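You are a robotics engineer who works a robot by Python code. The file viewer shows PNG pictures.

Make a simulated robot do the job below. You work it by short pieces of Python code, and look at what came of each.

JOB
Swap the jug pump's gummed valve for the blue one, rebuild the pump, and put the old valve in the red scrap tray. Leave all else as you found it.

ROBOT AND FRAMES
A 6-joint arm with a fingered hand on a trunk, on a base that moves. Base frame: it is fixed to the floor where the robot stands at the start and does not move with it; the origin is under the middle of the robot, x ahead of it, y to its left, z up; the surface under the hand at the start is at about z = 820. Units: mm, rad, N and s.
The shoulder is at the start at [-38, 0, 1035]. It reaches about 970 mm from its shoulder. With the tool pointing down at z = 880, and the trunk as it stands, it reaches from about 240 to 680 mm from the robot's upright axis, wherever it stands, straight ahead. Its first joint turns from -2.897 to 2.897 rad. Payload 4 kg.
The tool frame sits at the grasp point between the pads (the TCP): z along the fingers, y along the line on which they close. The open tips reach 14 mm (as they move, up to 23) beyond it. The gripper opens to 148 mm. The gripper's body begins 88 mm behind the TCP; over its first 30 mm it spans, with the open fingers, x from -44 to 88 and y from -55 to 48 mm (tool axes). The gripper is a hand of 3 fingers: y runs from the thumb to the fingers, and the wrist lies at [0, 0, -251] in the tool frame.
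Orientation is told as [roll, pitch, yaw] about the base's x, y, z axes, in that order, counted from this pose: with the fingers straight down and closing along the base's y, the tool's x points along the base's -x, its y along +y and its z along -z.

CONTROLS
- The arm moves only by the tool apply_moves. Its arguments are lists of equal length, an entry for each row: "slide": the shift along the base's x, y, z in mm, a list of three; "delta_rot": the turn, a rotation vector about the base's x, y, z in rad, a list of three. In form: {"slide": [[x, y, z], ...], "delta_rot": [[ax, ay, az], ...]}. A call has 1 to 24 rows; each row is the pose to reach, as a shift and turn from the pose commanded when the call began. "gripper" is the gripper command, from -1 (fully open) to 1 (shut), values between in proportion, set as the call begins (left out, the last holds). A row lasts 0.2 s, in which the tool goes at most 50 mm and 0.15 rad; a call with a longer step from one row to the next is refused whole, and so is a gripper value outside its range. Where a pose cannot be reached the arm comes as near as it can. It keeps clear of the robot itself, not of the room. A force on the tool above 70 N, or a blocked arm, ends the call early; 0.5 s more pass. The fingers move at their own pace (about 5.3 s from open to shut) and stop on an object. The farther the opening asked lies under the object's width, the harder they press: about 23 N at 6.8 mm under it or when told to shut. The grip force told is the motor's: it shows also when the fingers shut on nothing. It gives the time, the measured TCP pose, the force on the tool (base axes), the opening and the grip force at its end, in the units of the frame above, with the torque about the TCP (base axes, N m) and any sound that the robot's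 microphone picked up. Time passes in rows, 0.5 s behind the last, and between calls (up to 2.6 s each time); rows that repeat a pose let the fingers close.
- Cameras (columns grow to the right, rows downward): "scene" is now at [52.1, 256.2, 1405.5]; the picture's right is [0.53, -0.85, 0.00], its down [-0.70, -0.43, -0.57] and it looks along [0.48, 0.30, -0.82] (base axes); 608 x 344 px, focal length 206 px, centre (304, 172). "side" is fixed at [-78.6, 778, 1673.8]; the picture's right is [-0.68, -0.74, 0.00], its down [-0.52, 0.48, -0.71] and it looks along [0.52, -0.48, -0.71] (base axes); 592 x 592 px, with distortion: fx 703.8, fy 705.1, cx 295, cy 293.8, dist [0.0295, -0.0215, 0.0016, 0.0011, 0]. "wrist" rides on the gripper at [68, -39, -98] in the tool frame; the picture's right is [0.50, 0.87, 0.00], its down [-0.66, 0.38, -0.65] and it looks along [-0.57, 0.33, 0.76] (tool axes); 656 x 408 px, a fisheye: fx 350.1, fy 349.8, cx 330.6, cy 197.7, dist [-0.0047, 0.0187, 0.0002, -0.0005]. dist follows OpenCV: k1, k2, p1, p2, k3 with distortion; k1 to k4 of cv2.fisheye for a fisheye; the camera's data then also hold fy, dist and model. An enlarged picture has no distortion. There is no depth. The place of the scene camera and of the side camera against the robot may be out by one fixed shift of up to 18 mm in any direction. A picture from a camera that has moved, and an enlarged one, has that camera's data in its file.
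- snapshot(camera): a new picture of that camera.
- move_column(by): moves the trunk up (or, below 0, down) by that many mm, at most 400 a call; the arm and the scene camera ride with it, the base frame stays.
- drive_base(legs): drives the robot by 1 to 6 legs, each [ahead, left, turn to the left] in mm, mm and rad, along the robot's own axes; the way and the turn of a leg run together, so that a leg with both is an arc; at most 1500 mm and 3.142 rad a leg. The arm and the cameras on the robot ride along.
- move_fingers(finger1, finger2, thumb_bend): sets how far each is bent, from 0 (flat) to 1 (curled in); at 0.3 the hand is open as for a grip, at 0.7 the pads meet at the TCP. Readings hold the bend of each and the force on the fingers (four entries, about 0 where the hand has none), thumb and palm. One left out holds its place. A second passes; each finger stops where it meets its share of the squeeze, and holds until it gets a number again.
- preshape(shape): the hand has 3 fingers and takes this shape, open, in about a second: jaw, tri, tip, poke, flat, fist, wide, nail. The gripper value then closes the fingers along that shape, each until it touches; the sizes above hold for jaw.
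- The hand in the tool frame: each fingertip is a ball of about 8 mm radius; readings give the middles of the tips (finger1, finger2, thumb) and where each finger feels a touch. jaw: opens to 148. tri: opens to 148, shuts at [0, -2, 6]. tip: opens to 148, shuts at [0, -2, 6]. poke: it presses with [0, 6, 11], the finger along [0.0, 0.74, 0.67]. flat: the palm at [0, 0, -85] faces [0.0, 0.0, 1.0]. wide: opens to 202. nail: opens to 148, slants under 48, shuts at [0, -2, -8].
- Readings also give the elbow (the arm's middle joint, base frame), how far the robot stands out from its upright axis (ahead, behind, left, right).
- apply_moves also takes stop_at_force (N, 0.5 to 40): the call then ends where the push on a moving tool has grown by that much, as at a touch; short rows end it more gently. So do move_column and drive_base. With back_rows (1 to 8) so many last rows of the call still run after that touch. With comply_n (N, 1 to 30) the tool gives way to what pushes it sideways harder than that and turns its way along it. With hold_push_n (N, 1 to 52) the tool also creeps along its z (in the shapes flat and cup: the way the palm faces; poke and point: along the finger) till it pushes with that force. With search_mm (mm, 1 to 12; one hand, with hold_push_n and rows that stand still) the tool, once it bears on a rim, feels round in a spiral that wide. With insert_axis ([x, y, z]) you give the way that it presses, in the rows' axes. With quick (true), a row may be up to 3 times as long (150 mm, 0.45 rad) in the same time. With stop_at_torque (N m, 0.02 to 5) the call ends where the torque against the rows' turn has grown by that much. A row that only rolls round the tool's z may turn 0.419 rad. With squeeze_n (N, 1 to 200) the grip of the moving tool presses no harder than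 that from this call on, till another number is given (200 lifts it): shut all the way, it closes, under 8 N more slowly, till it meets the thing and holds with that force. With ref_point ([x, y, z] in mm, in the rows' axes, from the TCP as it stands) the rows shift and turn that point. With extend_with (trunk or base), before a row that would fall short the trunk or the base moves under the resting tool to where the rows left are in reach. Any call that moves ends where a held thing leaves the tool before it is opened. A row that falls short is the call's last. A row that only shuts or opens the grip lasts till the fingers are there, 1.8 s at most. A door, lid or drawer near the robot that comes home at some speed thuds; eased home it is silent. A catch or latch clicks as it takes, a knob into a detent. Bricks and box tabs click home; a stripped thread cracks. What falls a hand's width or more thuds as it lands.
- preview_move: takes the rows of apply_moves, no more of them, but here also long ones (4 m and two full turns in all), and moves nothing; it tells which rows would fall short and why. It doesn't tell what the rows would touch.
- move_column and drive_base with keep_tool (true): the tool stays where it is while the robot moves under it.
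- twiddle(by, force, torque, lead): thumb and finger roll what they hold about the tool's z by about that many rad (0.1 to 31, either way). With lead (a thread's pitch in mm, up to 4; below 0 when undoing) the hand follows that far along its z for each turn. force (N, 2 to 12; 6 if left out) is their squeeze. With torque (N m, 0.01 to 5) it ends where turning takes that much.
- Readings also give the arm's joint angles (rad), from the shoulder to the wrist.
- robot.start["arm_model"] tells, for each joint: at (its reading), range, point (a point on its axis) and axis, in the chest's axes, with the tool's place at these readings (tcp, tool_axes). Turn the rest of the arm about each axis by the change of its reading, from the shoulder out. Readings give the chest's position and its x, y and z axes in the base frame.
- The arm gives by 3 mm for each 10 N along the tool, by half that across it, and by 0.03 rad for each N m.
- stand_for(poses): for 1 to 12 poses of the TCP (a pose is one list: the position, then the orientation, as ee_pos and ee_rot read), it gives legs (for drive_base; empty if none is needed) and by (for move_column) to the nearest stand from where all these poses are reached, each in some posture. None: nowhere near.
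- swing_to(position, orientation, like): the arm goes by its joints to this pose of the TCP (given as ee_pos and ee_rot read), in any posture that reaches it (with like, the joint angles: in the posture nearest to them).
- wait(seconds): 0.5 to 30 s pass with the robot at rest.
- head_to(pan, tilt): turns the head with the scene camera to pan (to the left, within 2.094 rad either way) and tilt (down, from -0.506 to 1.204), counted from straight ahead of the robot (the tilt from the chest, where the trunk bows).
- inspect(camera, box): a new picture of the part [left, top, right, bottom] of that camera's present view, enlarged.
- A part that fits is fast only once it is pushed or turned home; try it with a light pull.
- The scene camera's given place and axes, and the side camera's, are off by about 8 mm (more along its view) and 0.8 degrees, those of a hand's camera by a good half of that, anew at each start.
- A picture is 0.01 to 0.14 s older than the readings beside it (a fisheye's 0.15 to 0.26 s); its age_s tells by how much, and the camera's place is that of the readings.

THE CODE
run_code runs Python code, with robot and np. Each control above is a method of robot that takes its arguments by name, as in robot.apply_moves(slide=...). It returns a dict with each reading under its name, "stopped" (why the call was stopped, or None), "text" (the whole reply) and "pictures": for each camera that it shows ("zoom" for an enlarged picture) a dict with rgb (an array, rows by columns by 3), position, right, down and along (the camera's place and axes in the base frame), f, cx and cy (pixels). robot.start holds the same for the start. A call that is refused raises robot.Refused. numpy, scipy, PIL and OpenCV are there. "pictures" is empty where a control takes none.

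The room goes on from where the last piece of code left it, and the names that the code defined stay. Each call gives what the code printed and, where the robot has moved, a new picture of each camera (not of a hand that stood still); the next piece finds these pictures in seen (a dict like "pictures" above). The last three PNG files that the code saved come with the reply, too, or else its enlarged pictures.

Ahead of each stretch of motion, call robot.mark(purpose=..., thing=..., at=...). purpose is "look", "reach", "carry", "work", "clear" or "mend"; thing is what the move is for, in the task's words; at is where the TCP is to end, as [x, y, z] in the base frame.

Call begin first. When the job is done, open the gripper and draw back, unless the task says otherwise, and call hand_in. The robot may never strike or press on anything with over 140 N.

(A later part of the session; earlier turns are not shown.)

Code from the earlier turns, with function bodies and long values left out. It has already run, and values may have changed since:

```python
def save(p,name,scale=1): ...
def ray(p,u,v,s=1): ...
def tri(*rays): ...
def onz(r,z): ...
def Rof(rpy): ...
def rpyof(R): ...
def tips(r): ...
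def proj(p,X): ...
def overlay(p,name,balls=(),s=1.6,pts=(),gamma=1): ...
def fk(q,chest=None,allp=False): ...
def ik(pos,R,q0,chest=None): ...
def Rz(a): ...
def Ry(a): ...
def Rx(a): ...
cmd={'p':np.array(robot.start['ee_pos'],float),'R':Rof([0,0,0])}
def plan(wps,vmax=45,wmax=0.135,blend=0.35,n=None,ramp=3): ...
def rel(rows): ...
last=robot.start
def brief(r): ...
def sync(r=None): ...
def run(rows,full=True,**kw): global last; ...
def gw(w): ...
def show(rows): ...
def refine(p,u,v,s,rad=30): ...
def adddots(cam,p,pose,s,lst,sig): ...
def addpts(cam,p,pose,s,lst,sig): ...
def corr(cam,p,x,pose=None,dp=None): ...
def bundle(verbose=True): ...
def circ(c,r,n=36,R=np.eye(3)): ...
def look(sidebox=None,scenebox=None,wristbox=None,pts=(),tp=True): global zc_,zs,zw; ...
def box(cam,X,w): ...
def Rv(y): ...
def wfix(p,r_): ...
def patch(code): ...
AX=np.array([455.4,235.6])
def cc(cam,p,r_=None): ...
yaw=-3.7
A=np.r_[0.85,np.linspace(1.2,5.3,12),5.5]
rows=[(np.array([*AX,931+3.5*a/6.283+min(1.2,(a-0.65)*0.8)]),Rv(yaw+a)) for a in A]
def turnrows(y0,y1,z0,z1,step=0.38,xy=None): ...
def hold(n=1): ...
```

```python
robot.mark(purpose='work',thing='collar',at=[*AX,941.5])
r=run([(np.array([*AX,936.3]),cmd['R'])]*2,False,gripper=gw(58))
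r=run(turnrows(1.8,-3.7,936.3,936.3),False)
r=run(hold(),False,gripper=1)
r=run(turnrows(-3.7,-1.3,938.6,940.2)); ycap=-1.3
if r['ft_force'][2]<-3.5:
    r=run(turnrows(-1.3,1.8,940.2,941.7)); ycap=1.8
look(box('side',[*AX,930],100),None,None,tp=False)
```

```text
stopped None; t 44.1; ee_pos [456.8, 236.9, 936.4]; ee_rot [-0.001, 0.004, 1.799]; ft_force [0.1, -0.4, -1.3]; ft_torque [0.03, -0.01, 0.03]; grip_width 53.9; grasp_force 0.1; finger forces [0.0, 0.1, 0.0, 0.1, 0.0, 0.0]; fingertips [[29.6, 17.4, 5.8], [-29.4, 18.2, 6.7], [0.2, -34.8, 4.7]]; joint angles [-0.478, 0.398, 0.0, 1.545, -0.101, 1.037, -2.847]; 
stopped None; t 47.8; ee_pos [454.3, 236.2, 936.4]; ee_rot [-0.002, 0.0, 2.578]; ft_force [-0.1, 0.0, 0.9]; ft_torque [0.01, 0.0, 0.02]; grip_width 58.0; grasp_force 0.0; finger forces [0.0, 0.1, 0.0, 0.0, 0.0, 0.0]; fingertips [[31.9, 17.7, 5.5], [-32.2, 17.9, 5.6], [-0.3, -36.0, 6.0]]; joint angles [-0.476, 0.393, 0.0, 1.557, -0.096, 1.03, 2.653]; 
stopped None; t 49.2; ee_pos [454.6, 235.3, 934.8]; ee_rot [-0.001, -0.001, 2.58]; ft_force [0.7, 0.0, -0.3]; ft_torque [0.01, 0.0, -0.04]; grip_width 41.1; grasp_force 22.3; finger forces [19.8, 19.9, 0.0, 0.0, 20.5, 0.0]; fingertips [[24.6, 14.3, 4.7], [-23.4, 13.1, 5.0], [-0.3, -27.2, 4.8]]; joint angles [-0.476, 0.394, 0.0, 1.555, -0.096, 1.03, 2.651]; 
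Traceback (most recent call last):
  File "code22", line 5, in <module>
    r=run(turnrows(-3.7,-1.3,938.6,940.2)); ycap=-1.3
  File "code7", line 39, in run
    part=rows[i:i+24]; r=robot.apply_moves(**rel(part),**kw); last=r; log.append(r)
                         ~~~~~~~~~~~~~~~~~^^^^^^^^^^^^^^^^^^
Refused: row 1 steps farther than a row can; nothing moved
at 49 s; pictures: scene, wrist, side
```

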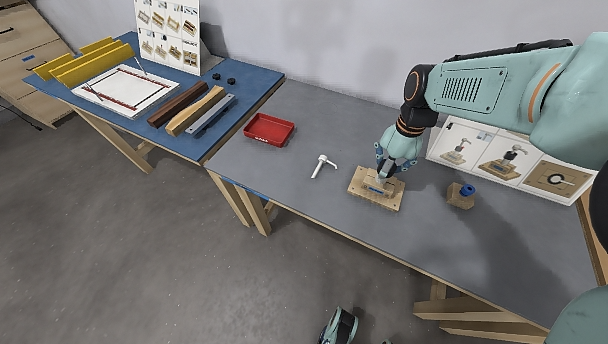

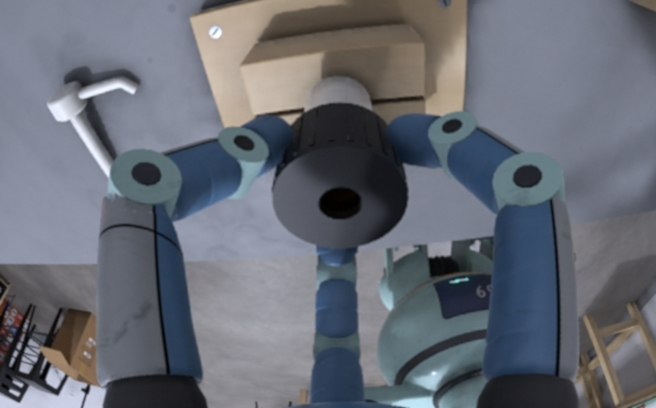

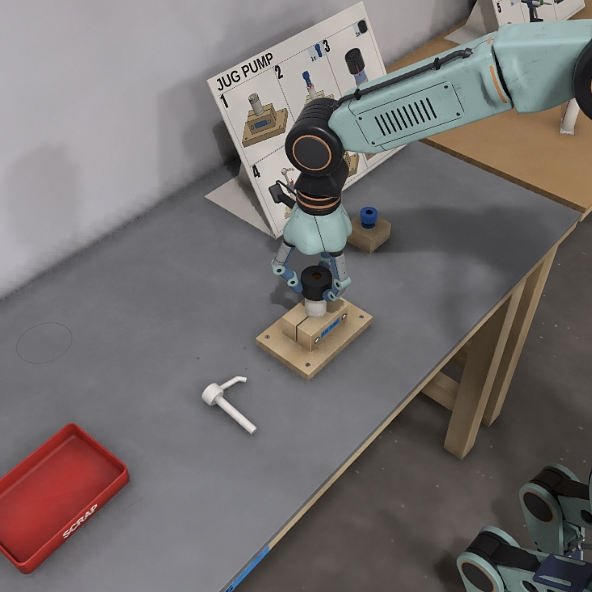

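```python
r=run([(np.array([*AX,938.2]),Rv(-3.6))]+turnrows(-3.6,-1.3,938.2,940.2)); ycap=-1.3
if r['ft_force'][2]<-3.5:
    r=run(turnrows(-1.3,1.8,940.2,941.7)); ycap=1.8
look(box('side',[*AX,930],100),None,None,tp=False)
```

```text
t: 51.4
ee_pos: [455.1, 235.4, 936.7]
ee_rot: [-0.004, -0.007, -1.298]
ft_force: [-2.3, -2.0, -6.8]
ft_torque: [0.0, 0.0, -0.04]
grip_width: 40.7
grasp_force: 23.3
shape: jaw
bend: [0.6, 0.6, 0.59]
finger forces: [19.9, 20.5, 0.0, 0.0, 20.9, 0.0]
fingertips: [[24.6, 14.3, 4.7], [-23.6, 13.4, 5.2], [-0.3, -27.2, 4.8]]
touch: [[20.4, 11.4, 5.5], [-18.4, 12.8, 5.0], [-1.3, -21.8, 4.4]]
joint angles: [-0.478, 0.393, 0.0, 1.553, -0.103, 1.037, 0.251]
elbow: [179.2, 81.0, 1331.0]
joints allow a turn about the tool's z of: [2.618, -3.142]
trunk travel left (down, up): [-186.0, 131.0]
robot x, y, heading: [-0.1, -0.4, 0.001]
stands out: [511.0, 311.0, 388.0, 260.0]
chest position: [-67.0, -0.4, 1040.8]
chest axes: [[0.9829, 0.0, -0.1841], [0.0, 1.0, -0.0001], [0.1841, 0.0001, 0.9829]]
head pan, tilt: [0.553, 0.965]
t: 53.7
ee_pos: [454.7, 236.5, 939.3]
ee_rot: [0.002, 0.001, 1.801]
ft_force: [-1.4, -0.5, -8.9]
ft_torque: [0.05, -0.05, -0.01]
grip_width: 40.8
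grasp_force: 22.9
shape: jaw
bend: [0.59, 0.6, 0.59]
finger forces: [22.1, 20.7, 0.0, 0.0, 18.9, 0.0]
fingertips: [[24.6, 14.3, 4.7], [-22.2, 14.3, 4.9], [0.0, -25.8, 5.1]]
touch: [[20.1, 12.2, 5.0], [-19.2, 12.2, 4.8], [-0.5, -21.6, 4.7]]
joint angles: [-0.478, 0.393, 0.0, 1.548, -0.099, 1.038, -2.85]
elbow: [177.9, 84.3, 1331.7]
joints allow a turn about the tool's z of: [5.76, -0.175]
trunk travel left (down, up): [-186.0, 131.0]
robot x, y, heading: [-0.1, -0.4, 0.001]
stands out: [533.0, 311.0, 388.0, 260.0]
chest position: [-67.2, -0.3, 1040.8]
chest axes: [[0.9829, 0.0, -0.184], [0.0, 1.0, -0.0002], [0.184, 0.0002, 0.9829]]
head pan, tilt: [0.553, 0.965]
at 54 s; pictures: scene, wrist, side, a.png
```

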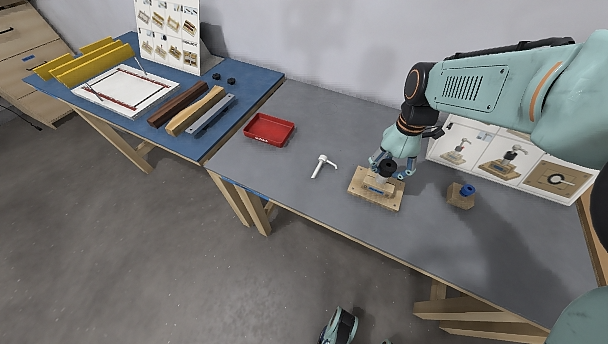

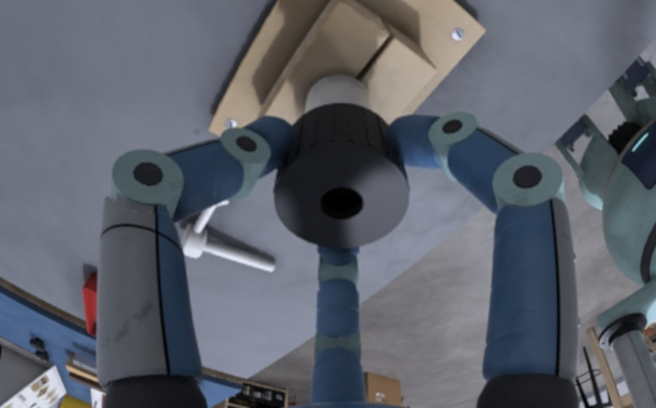

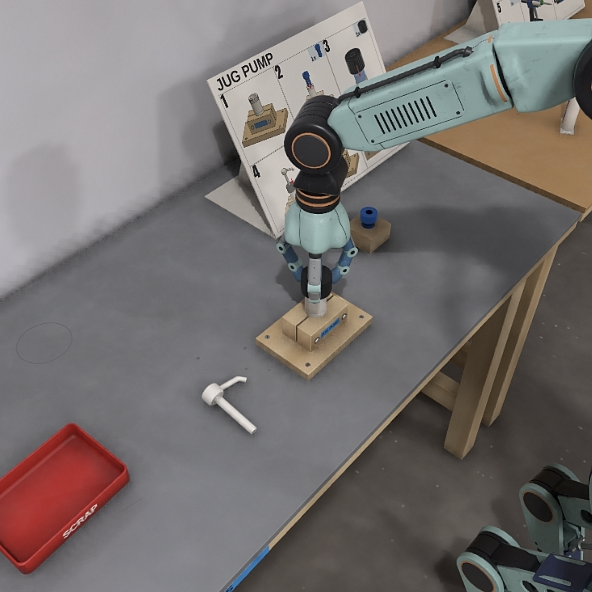

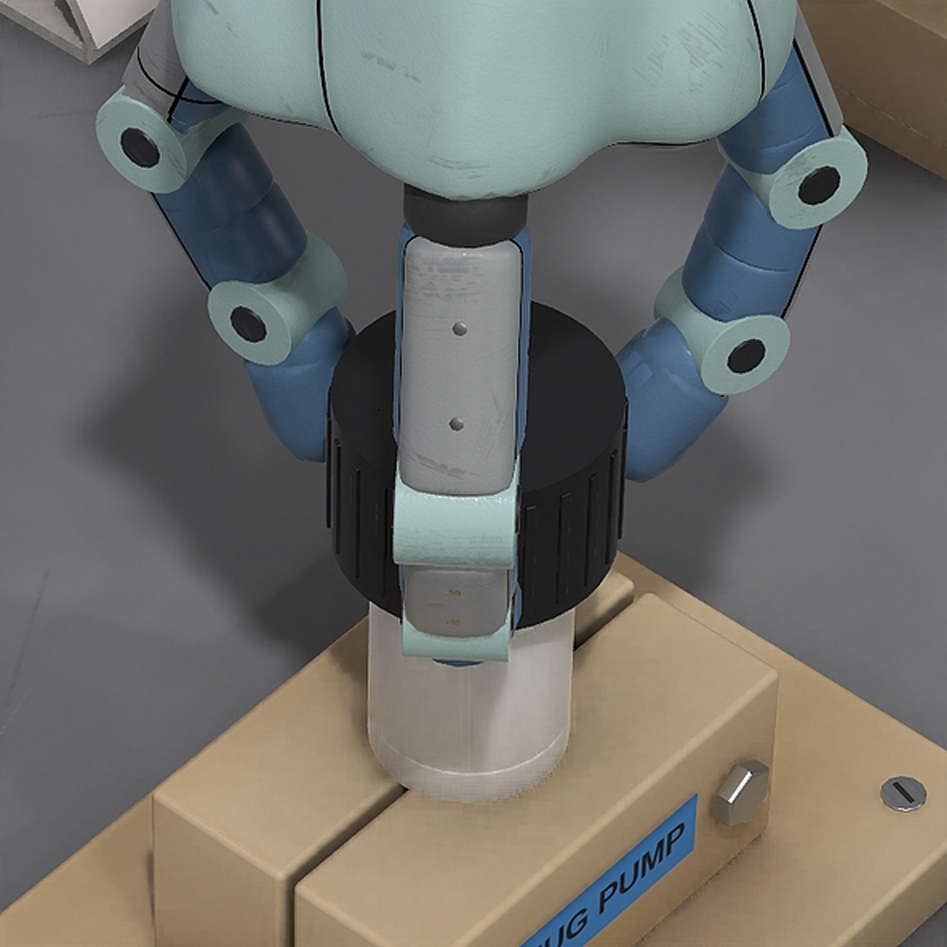

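```python
robot.mark(purpose='work',thing='collar',at=[*AX,942.5])
r=run([(np.array([*AX,938.9]),cmd['R'])]*2,False,gripper=gw(58))
r=run(turnrows(1.8,-3.7,938.9,938.9),False)
r=run(hold(),False,gripper=1)
r=run([(np.array([*AX,940.5]),Rv(-3.6))]+turnrows(-3.6,-0.8,940.5,942.6)); ycap=-0.8
if r['ft_force'][2]<-3.5:
    r=run(turnrows(-0.8,1.8,942.6,943.9)); ycap=1.8
look(box('side',[*AX,930],100),None,[200,40,480,300],tp=False)
```

```text
stopped None; t 54.5; ee_pos [455.1, 236.6, 939.7]; ee_rot [-0.001, 0.002, 1.798]; ft_force [1.1, 0.2, 0.0]; ft_torque [-0.04, 0.01, 0.02]; grip_width 54.3; grasp_force 0.0; finger forces [0.0, 0.0, 0.0, 0.0, 0.1, 0.0]; fingertips [[29.3, 18.8, 5.7], [-29.1, 18.3, 6.0], [0.7, -34.5, 6.2]]; joint angles [-0.478, 0.393, 0.0, 1.546, -0.099, 1.038, -2.847]; 
stopped None; t 58.3; ee_pos [454.4, 236.6, 939.0]; ee_rot [0.001, 0.002, 2.579]; ft_force [-0.2, -0.1, -0.5]; ft_torque [0.01, -0.03, -0.03]; grip_width 59.9; grasp_force 0.1; finger forces [0.0, 0.0, 0.0, 0.0, 0.1, 0.0]; fingertips [[32.2, 18.9, 6.1], [-32.6, 18.8, 5.8], [0.5, -36.8, 4.8]]; joint angles [-0.48, 0.389, 0.0, 1.553, -0.099, 1.035, 2.656]; 
stopped None; t 59.7; ee_pos [455.2, 236.7, 937.9]; ee_rot [-0.001, 0.001, 2.583]; ft_force [-0.9, -0.1, 0.1]; ft_torque [-0.01, 0.03, 0.04]; grip_width 42.9; grasp_force 23.1; finger forces [19.9, 19.3, 0.0, 0.0, 19.0, 0.0]; fingertips [[24.6, 14.1, 5.3], [-23.4, 13.8, 5.2], [-0.5, -27.0, 5.3]]; joint angles [-0.48, 0.391, 0.0, 1.555, -0.099, 1.033, 2.653]; 
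t: 62.2
ee_pos: [453.8, 236.9, 942.2]
ee_rot: [0.001, 0.0, -0.796]
ft_force: [0.4, 0.5, -0.2]
ft_torque: [-0.02, 0.0, 0.0]
grip_width: 41.9
grasp_force: 22.7
shape: jaw
bend: [0.6, 0.6, 0.59]
finger forces: [21.5, 19.4, 0.0, 0.0, 19.6, 0.0]
fingertips: [[24.6, 14.1, 5.3], [-22.7, 12.2, 5.1], [-0.5, -27.0, 5.3]]
touch: [[19.8, 12.2, 4.3], [-19.4, 11.2, 4.7], [1.5, -21.7, 4.8]]
joint angles: [-0.48, 0.382, 0.0, 1.552, -0.099, 1.044, -0.253]
elbow: [177.3, 81.0, 1331.7]
joints allow a turn about the tool's z of: [3.142, -2.618]
trunk travel left (down, up): [-186.0, 131.0]
robot x, y, heading: [-0.1, -0.4, 0.001]
stands out: [521.0, 311.0, 387.0, 260.0]
chest position: [-67.5, -0.6, 1040.7]
chest axes: [[0.983, 0.0, -0.1836], [0.0, 1.0, 0.0001], [0.1836, -0.0001, 0.983]]
head pan, tilt: [0.553, 0.965]
at 62 s; pictures: scene, wrist, side, a.png, c.png
```

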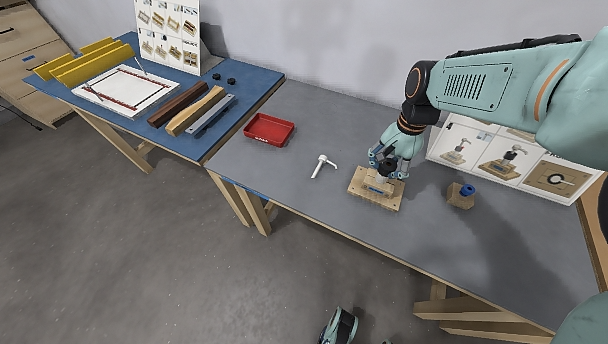

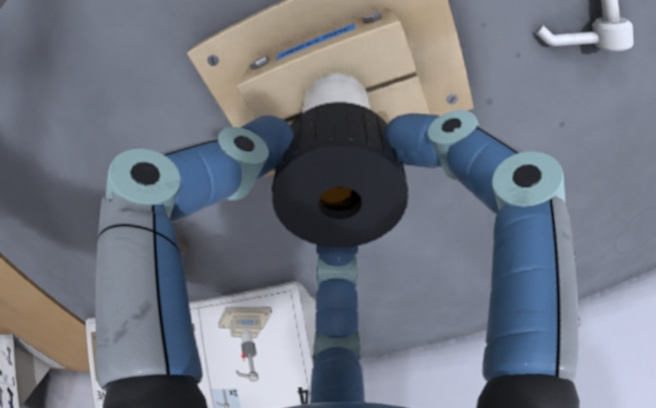

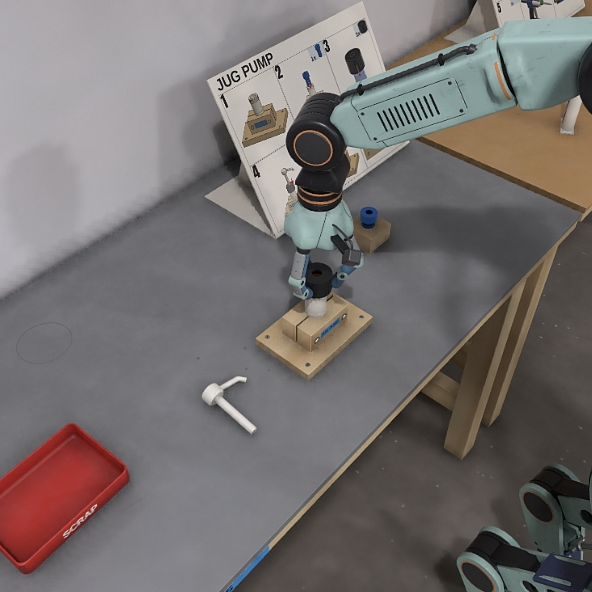

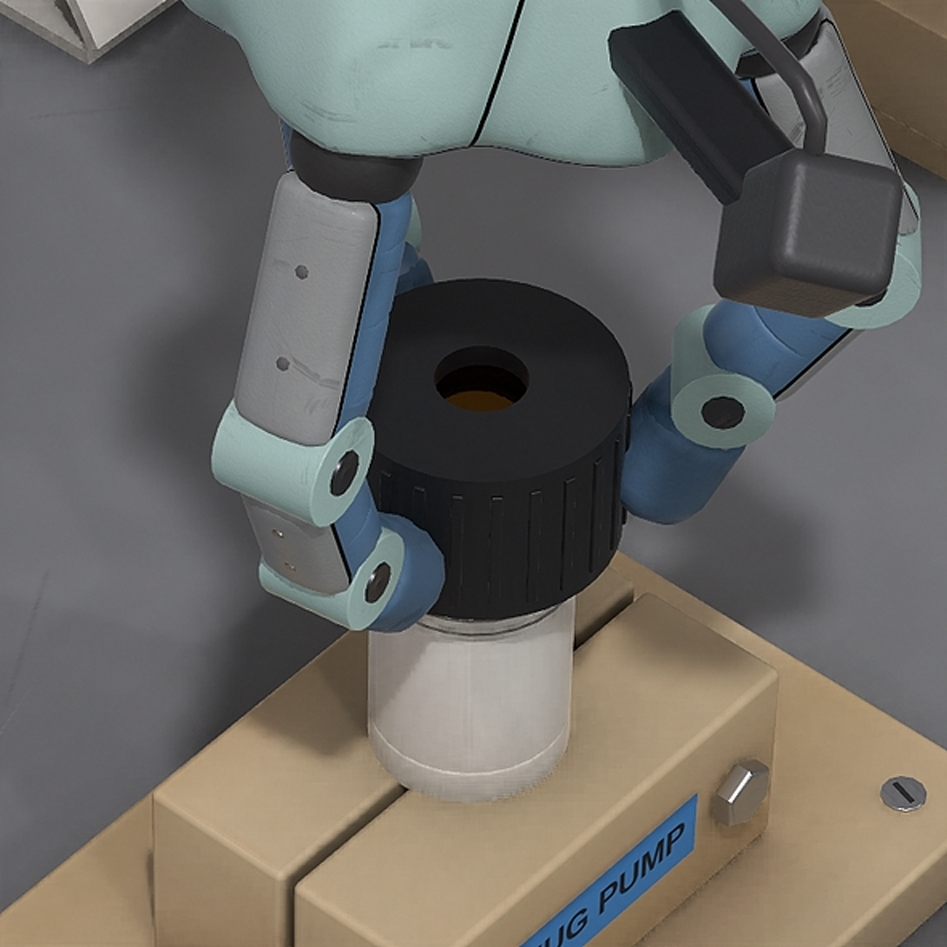

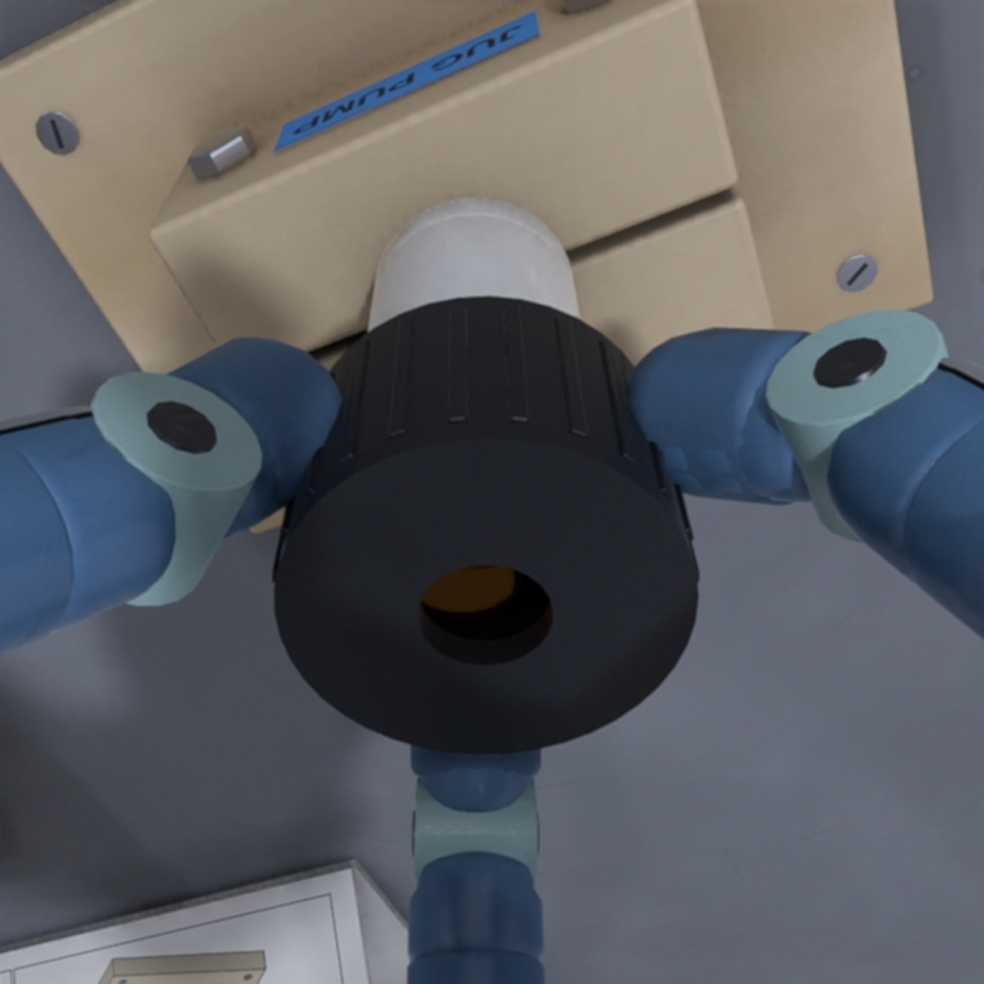

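```python
zs_capfree=zs; zw_capfree=zw
CP=np.array([430,75.])
robot.mark(purpose='carry',thing='collar',at=[*CP,838.7])
r=run([(np.array([455.7,235.9,z]),Rv(-0.8)) for z in (945,949,954,959,964)],False,stop_at_force=8)
if not r['stopped']:
    r=run(plan([([455.7,235.9,995],None),([*CP,975],Rv(-1.0)),([*CP,847],Rv(-1.0))],vmax=36,blend=0.5),False)
    r=run([(np.array([*CP,z]),Rv(-1.0)) for z in (844,841.5,839.5,838,837,836,835)],stop_at_force=2.5)
look(box('side',[*AX,920],100),box('scene',[*AX,920],101),None,tp=False)
```

```text
stopped None; t 63.7; ee_pos [457.0, 236.8, 965.0]; ee_rot [0.0, 0.0, -0.8]; ft_force [0.0, 0.1, -0.4]; ft_torque [0.0, -0.02, -0.01]; grip_width 42.1; grasp_force 23.1; finger forces [21.1, 19.9, 0.0, 0.0, 18.8, 0.0]; fingertips [[24.6, 14.1, 5.3], [-22.7, 12.2, 5.1], [-0.5, -27.0, 5.3]]; joint angles [-0.482, 0.365, 0.0, 1.511, -0.096, 1.101, -0.253]; 
stopped None; t 66.3; ee_pos [432.2, 75.0, 847.9]; ee_rot [-0.003, -0.002, -1.001]; ft_force [0.9, -0.5, -0.5]; ft_torque [-0.02, 0.02, -0.01]; grip_width 42.1; grasp_force 23.1; finger forces [21.1, 19.7, 0.0, 0.0, 18.7, 0.1]; fingertips [[24.6, 14.1, 5.3], [-22.7, 12.2, 5.1], [-0.5, -27.0, 5.3]]; joint angles [-0.168, 0.354, 0.0, 1.901, -0.051, 0.707, -0.367]; 
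t: 68.2
ee_pos: [429.2, 76.4, 837.1]
ee_rot: [-0.001, -0.002, -1.001]
ft_force: [-0.3, -0.3, 0.8]
ft_torque: [0.05, 0.0, -0.02]
grip_width: 41.6
grasp_force: 22.5
shape: jaw
bend: [0.6, 0.6, 0.59]
finger forces: [21.9, 20.0, 0.0, 0.0, 18.6, 0.0]
fingertips: [[24.6, 14.1, 5.3], [-23.2, 13.8, 4.6], [-0.5, -27.0, 5.3]]
touch: [[19.5, 11.6, 4.5], [-19.5, 11.1, 4.7], [1.5, -21.7, 5.1]]
joint angles: [-0.169, 0.372, 0.0, 1.913, -0.052, 0.677, -0.363]
elbow: [191.8, 28.0, 1335.0]
joints allow a turn about the tool's z of: [3.316, -2.618]
trunk travel left (down, up): [-186.0, 131.0]
robot x, y, heading: [-0.1, -0.4, 0.001]
stands out: [494.0, 311.0, 388.0, 260.0]
chest position: [-67.5, -0.5, 1040.7]
chest axes: [[0.983, 0.0, -0.1837], [0.0, 1.0, 0.0], [0.1837, 0.0, 0.983]]
head pan, tilt: [0.553, 0.965]
stopped in row 7: the force on the tool changed by as much as was asked; the commanded pose now lies on the row's line, as far along as the tool got
at 68 s; pictures: scene, wrist, side, a.png, b.png
```

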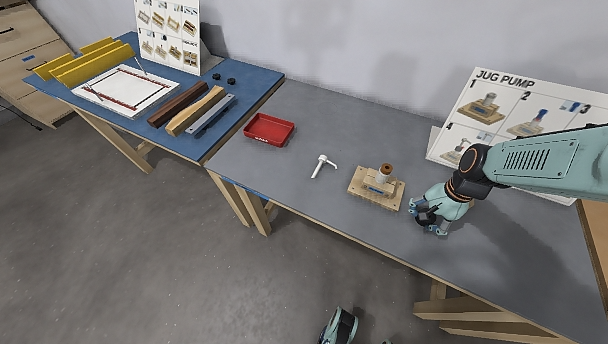

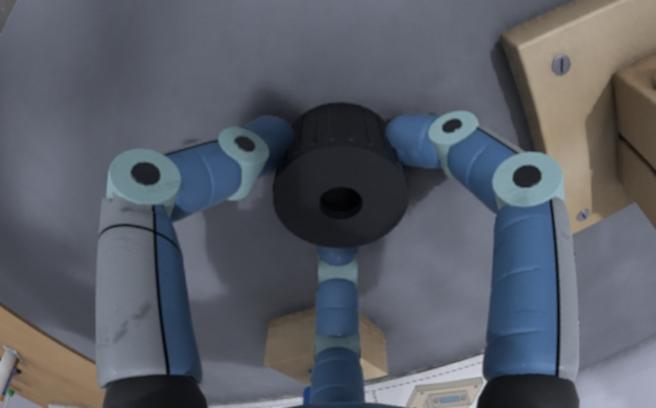

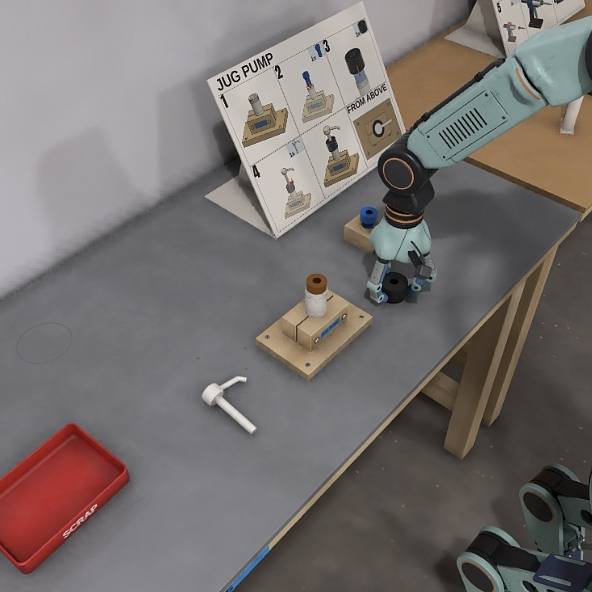

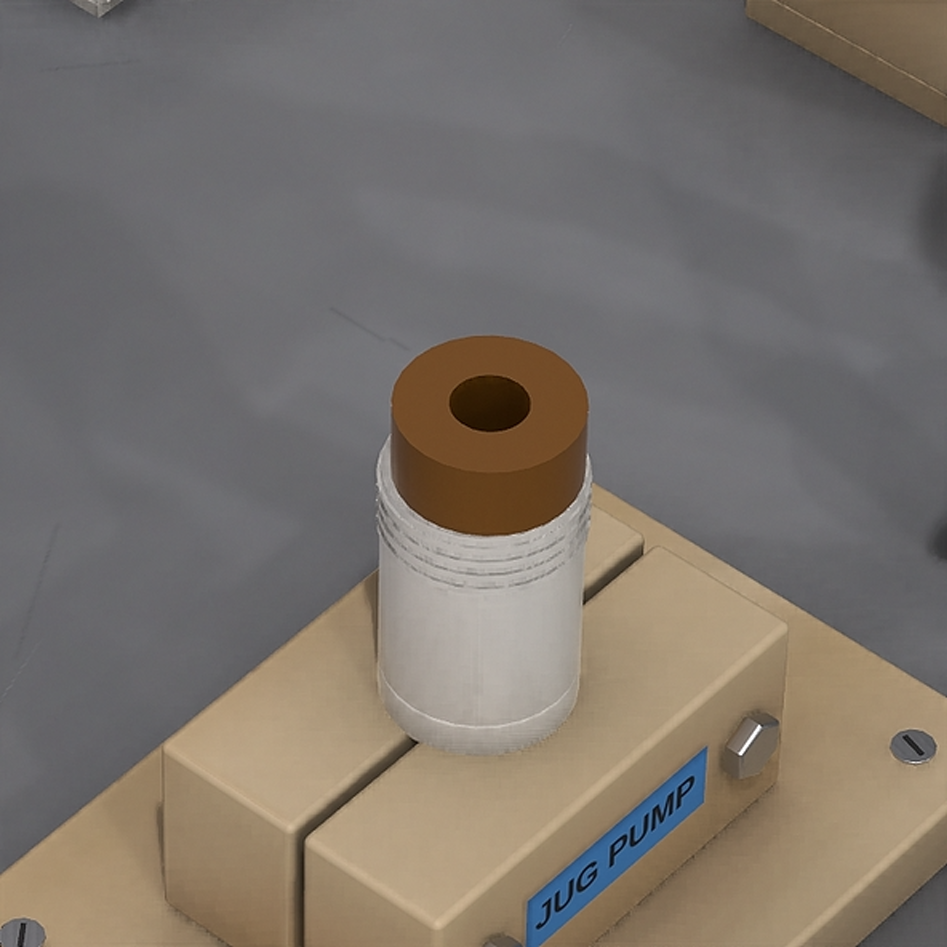

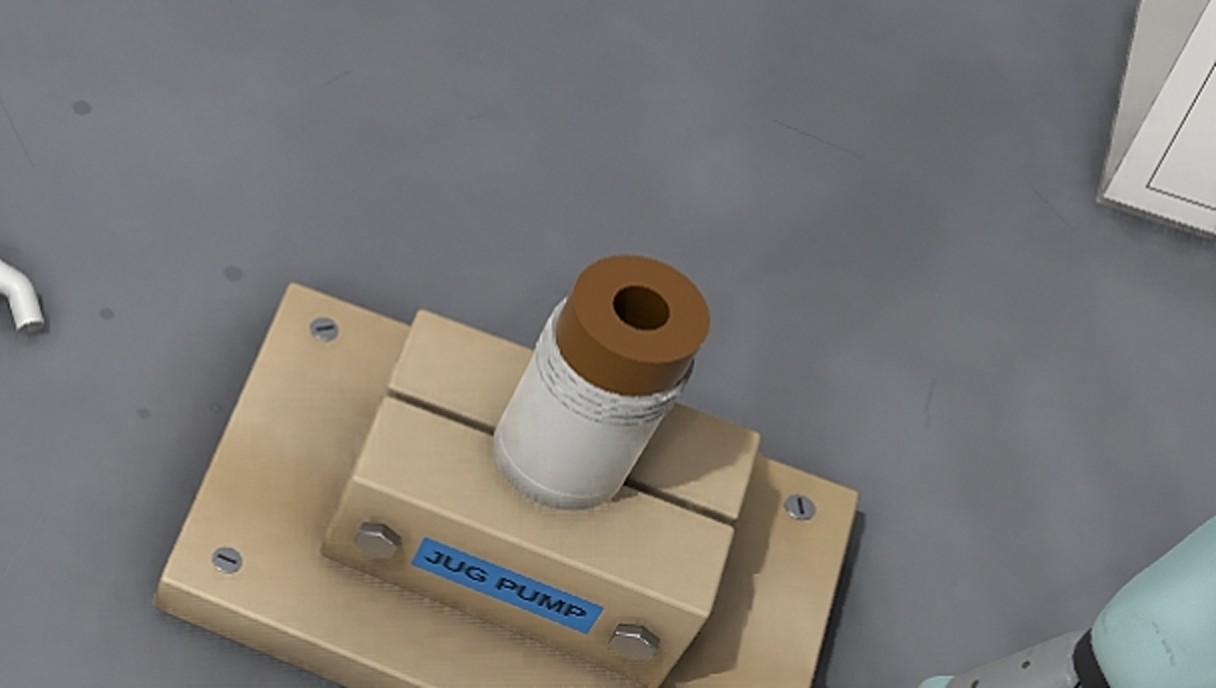

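```python
zs_old=zs; zc_old=zc_; box_s=box('side',[*AX,920],100); box_c=box('scene',[*AX,920],101)
print(tri(ray(cc('side',zs),490,403,1.6),ray(cc('scene',zc_),641,307,2)))
cmd['p']=np.array([*CP,837.0]); cmd['R']=Rv(-1.0)
def cmdcheck():
    t=robot.preview_move(slide=[[0,0,0]],delta_rot=[[0,0,0]])['text']
    F=np.array(eval(t.split('(base frame):')[1].split('\n')[0]))
    return (F-np.array(last['fingertips'])@cmd['R'].T).mean(0).round(1)
print(cmdcheck())
look([0,410,170,580],[215,95,325,157],None,tp=False)
```

```text
(array([454.2, 235.7, 938.1]), [0.1, 0.1])
[429.6  75.6 837.1]
at 68 s; pictures: scene, wrist, side, a.png, b.png
```

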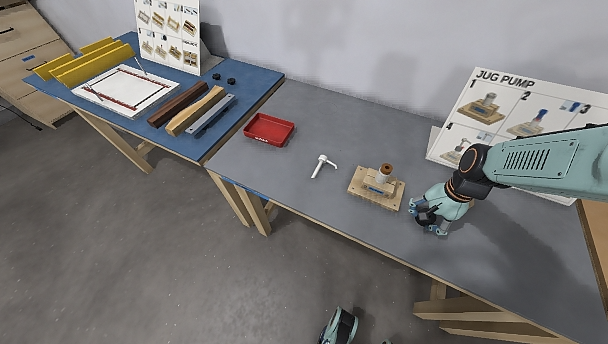

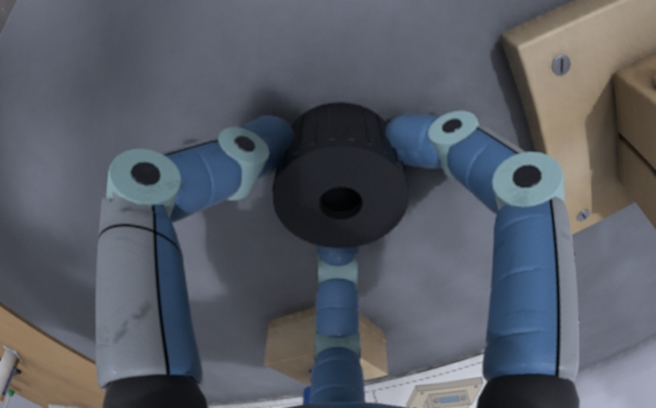

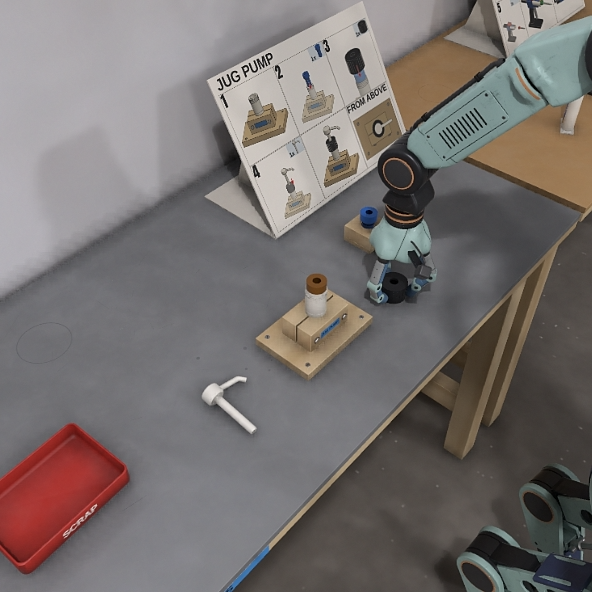

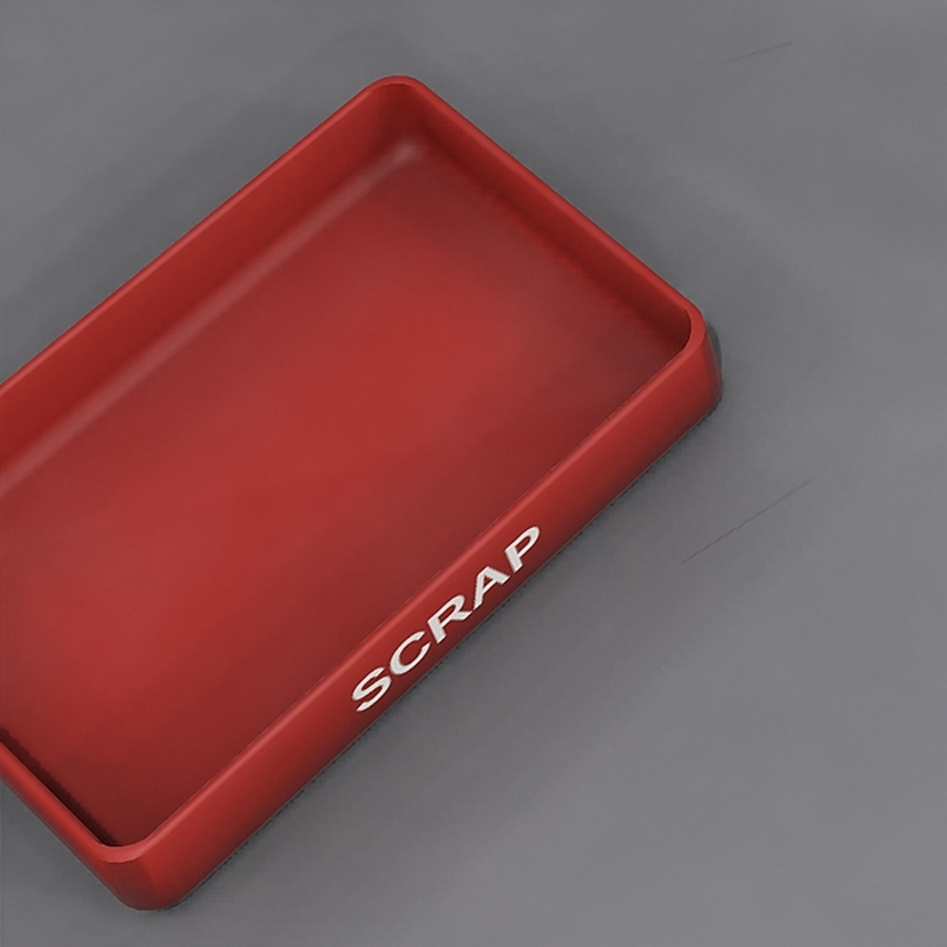

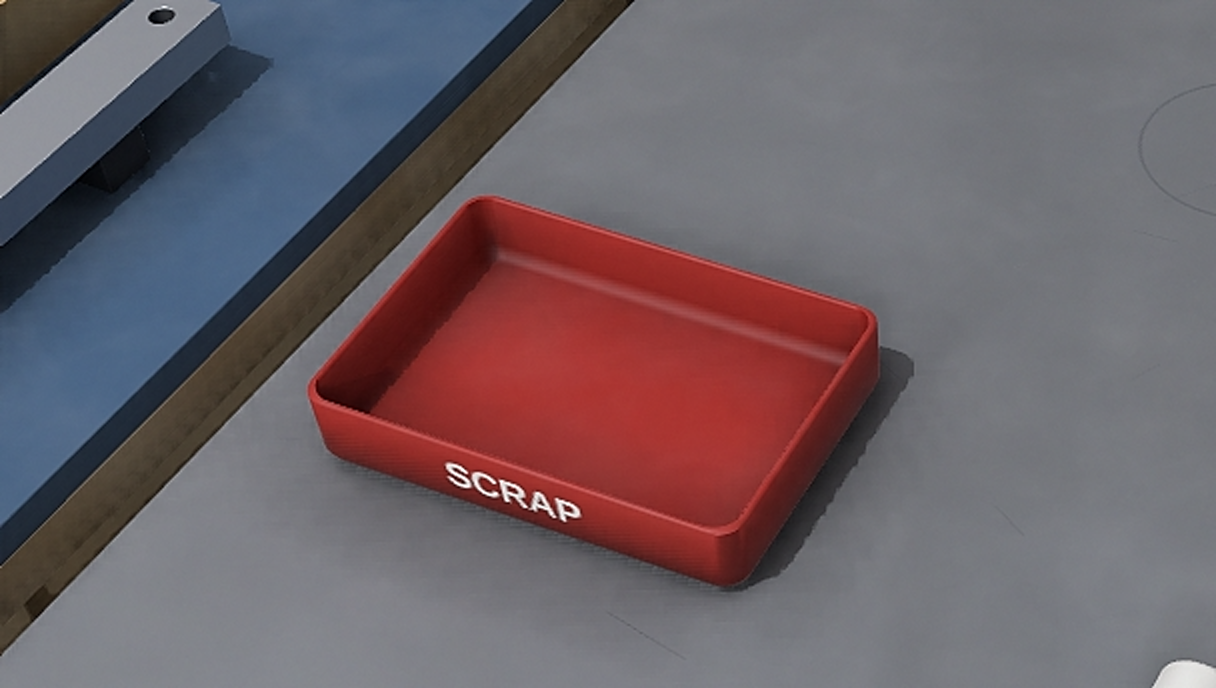

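```python
TC=[tri(ray(cc('side',zs),*a,1.6),ray(cc('scene',zc_),*b,2)) for a,b in (((396,78),(872,313)),((701,326),(732,532)),((118,855),(312,391)))]
print(TC); TRAY=(TC[0][0]+TC[2][0])/2; print(TRAY)
AXc=np.array([455.5,236.0])
robot.mark(purpose='clear',thing='collar',at=[*CP,880])
r=run(hold(),False,gripper=gw(58))
robot.mark(purpose='reach',thing='old valve',at=[*AXc,935.3])
r=run(plan([([*CP,985],None),([*AXc,1000],Rv(-0.5)),([*AXc,950],Rv(-0.5))],vmax=38,blend=0.5)[:-1]+[(np.array([*AXc,z]),Rv(-0.5)) for z in (948,940,936.5,935.3)],False)
r=run(hold(),False,gripper=1)
look(box_s,None,[200,40,480,300],tp=False)
```

```text
[(array([546.2, 616.8, 847.9]), [0.6, 0.6]), (array([436.4, 598.9, 845.6]), [0.2, 0.2]), (array([412. , 761.6, 845.9]), [0.5, 0.5])]
[479.1 689.2 846.9]
stopped None; t 69.5; ee_pos [429.1, 76.4, 836.9]; ee_rot [-0.001, -0.002, -1.001]; ft_force [1.6, 1.1, 0.1]; ft_torque [0.01, -0.01, -0.01]; grip_width 57.3; grasp_force 0.1; finger forces [0.0, 0.0, 0.0, 0.1, 0.0, 0.0]; fingertips [[32.0, 17.4, 5.5], [-33.2, 18.8, 5.6], [-0.6, -35.9, 6.3]]; joint angles [-0.169, 0.372, 0.0, 1.913, -0.052, 0.677, -0.361]; 
stopped None; t 72.8; ee_pos [455.4, 236.6, 936.7]; ee_rot [-0.001, -0.002, -0.5]; ft_force [0.8, -0.3, -0.6]; ft_torque [-0.02, -0.01, -0.03]; grip_width 58.2; grasp_force 0.1; finger forces [0.0, 0.0, 0.1, 0.0, 0.0, 0.0]; fingertips [[32.0, 17.4, 5.5], [-33.2, 18.8, 5.6], [-0.1, -36.8, 6.7]]; joint angles [-0.478, 0.394, 0.0, 1.553, -0.101, 1.031, -0.55]; 
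stopped None; t 74.8; ee_pos [455.4, 236.2, 936.5]; ee_rot [-0.001, -0.002, -0.5]; ft_force [-0.2, -0.9, -0.4]; ft_torque [-0.01, -0.03, 0.02]; grip_width 29.0; grasp_force 23.5; finger forces [19.4, 19.1, 0.1, 0.0, 20.2, 0.0]; fingertips [[17.8, 9.5, 4.9], [-15.2, 9.7, 5.5], [0.5, -20.3, 5.2]]; joint angles [-0.478, 0.394, 0.0, 1.553, -0.101, 1.031, -0.552];
at 75 s; pictures: scene, wrist, side, a.png, c.png
```

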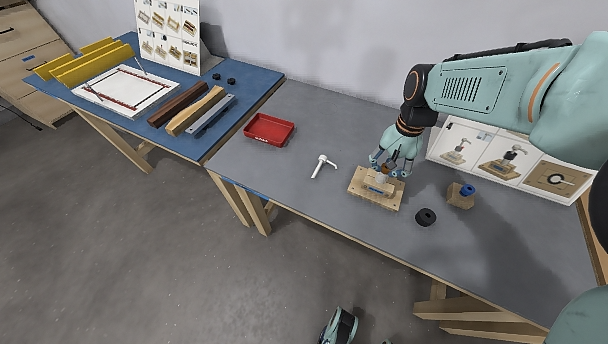

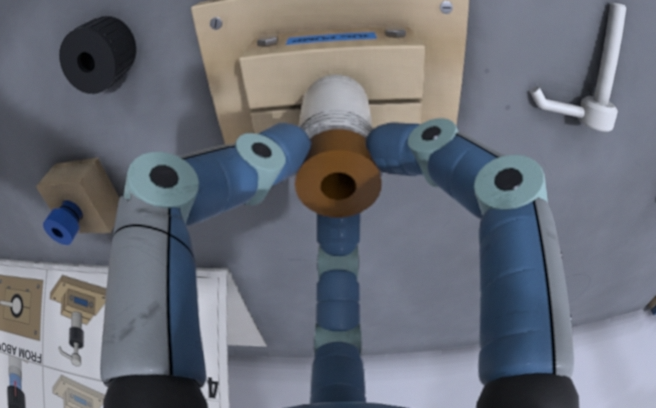

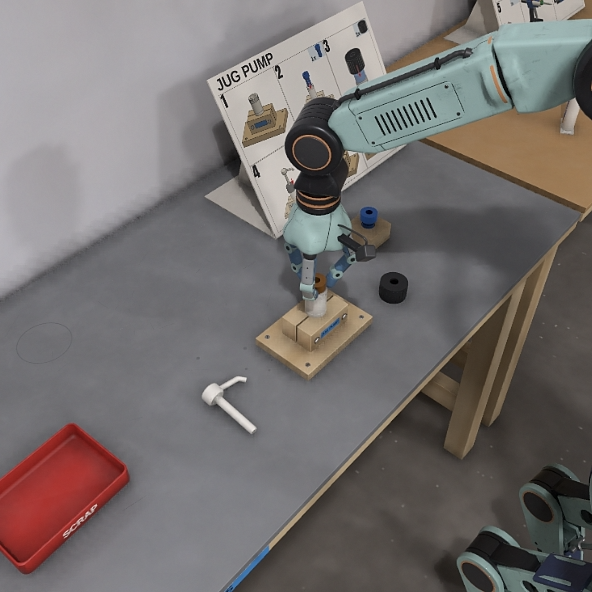

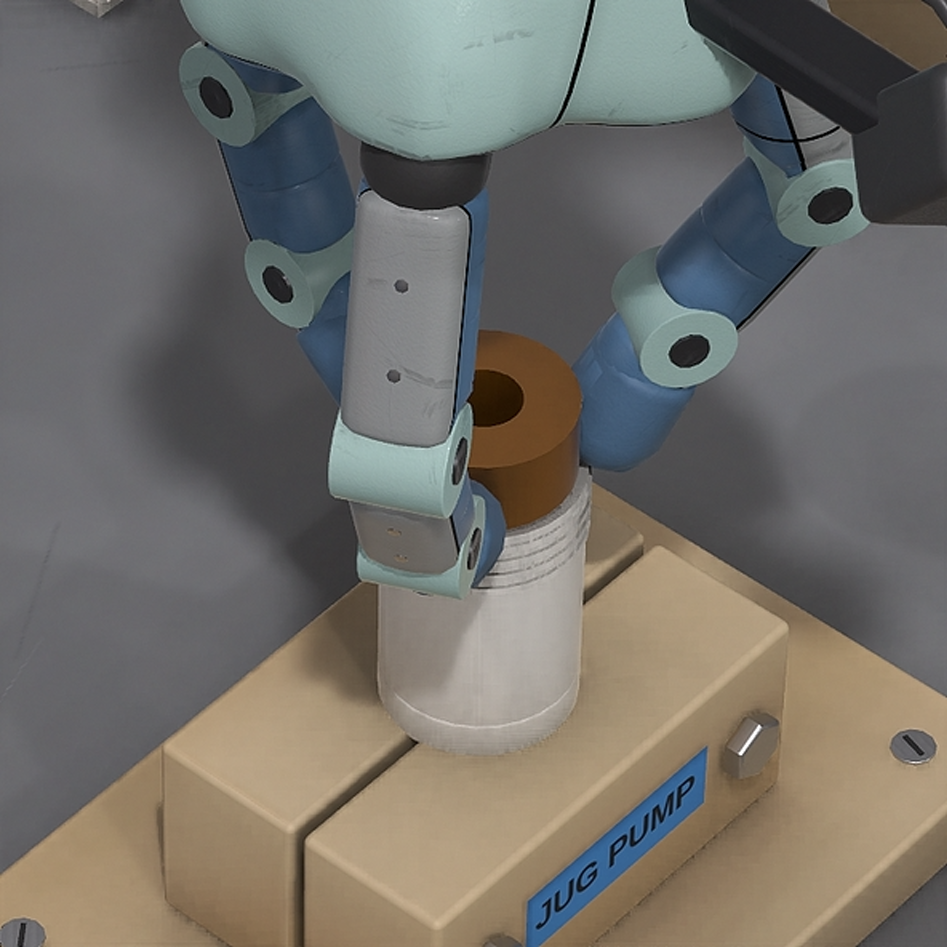

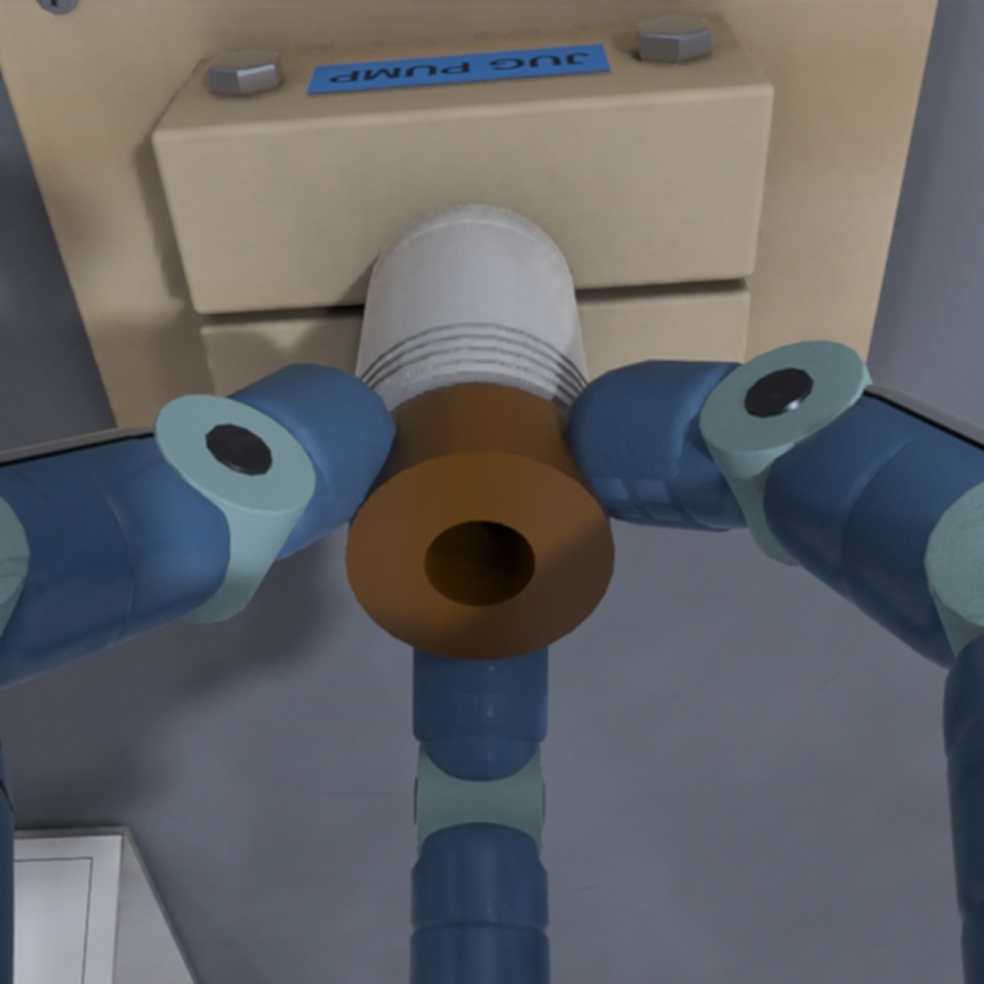

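```python
r_oldgrip=last; zw_oldgrip=zw; w_oldgrip=seen['wrist']
robot.mark(purpose='work',thing='old valve',at=[*AXc,992])
dz=[1.5,3.5,6,9,12,16,20,25,30,35,40,45,50,54,57]
r=run([(np.array([455.0,235.7,935.3+d]),Rv(-0.5)) for d in dz],stop_at_force=38)
look(box('side',[*AX,950],100),None,[200,40,480,300],tp=False)
```

```text
t: 78.2
ee_pos: [456.1, 235.3, 992.6]
ee_rot: [-0.001, -0.002, -0.5]
ft_force: [-0.2, 0.8, -1.2]
ft_torque: [0.01, 0.02, 0.01]
grip_width: 29.0
grasp_force: 23.0
shape: jaw
bend: [0.64, 0.64, 0.62]
finger forces: [19.6, 20.0, 0.1, 0.1, 20.5, 0.0]
fingertips: [[17.8, 9.5, 4.9], [-17.1, 9.5, 4.8], [0.5, -20.3, 5.2]]
touch: [[13.3, 7.1, 4.8], [-12.0, 7.5, 4.4], [-1.3, -15.1, 4.6]]
joint angles: [-0.487, 0.337, 0.0, 1.473, -0.094, 1.168, -0.557]
elbow: [163.3, 76.0, 1345.7]
joints allow a turn about the tool's z of: [3.491, -2.443]
trunk travel left (down, up): [-186.0, 131.0]
robot x, y, heading: [-0.1, -0.4, 0.001]
stands out: [518.0, 311.0, 388.0, 260.0]
chest position: [-67.4, -0.5, 1040.7]
chest axes: [[0.983, 0.0, -0.1837], [0.0, 1.0, 0.0], [0.1837, 0.0, 0.983]]
head pan, tilt: [0.553, 0.965]
at 78 s; pictures: scene, wrist, side, a.png, c.png
```

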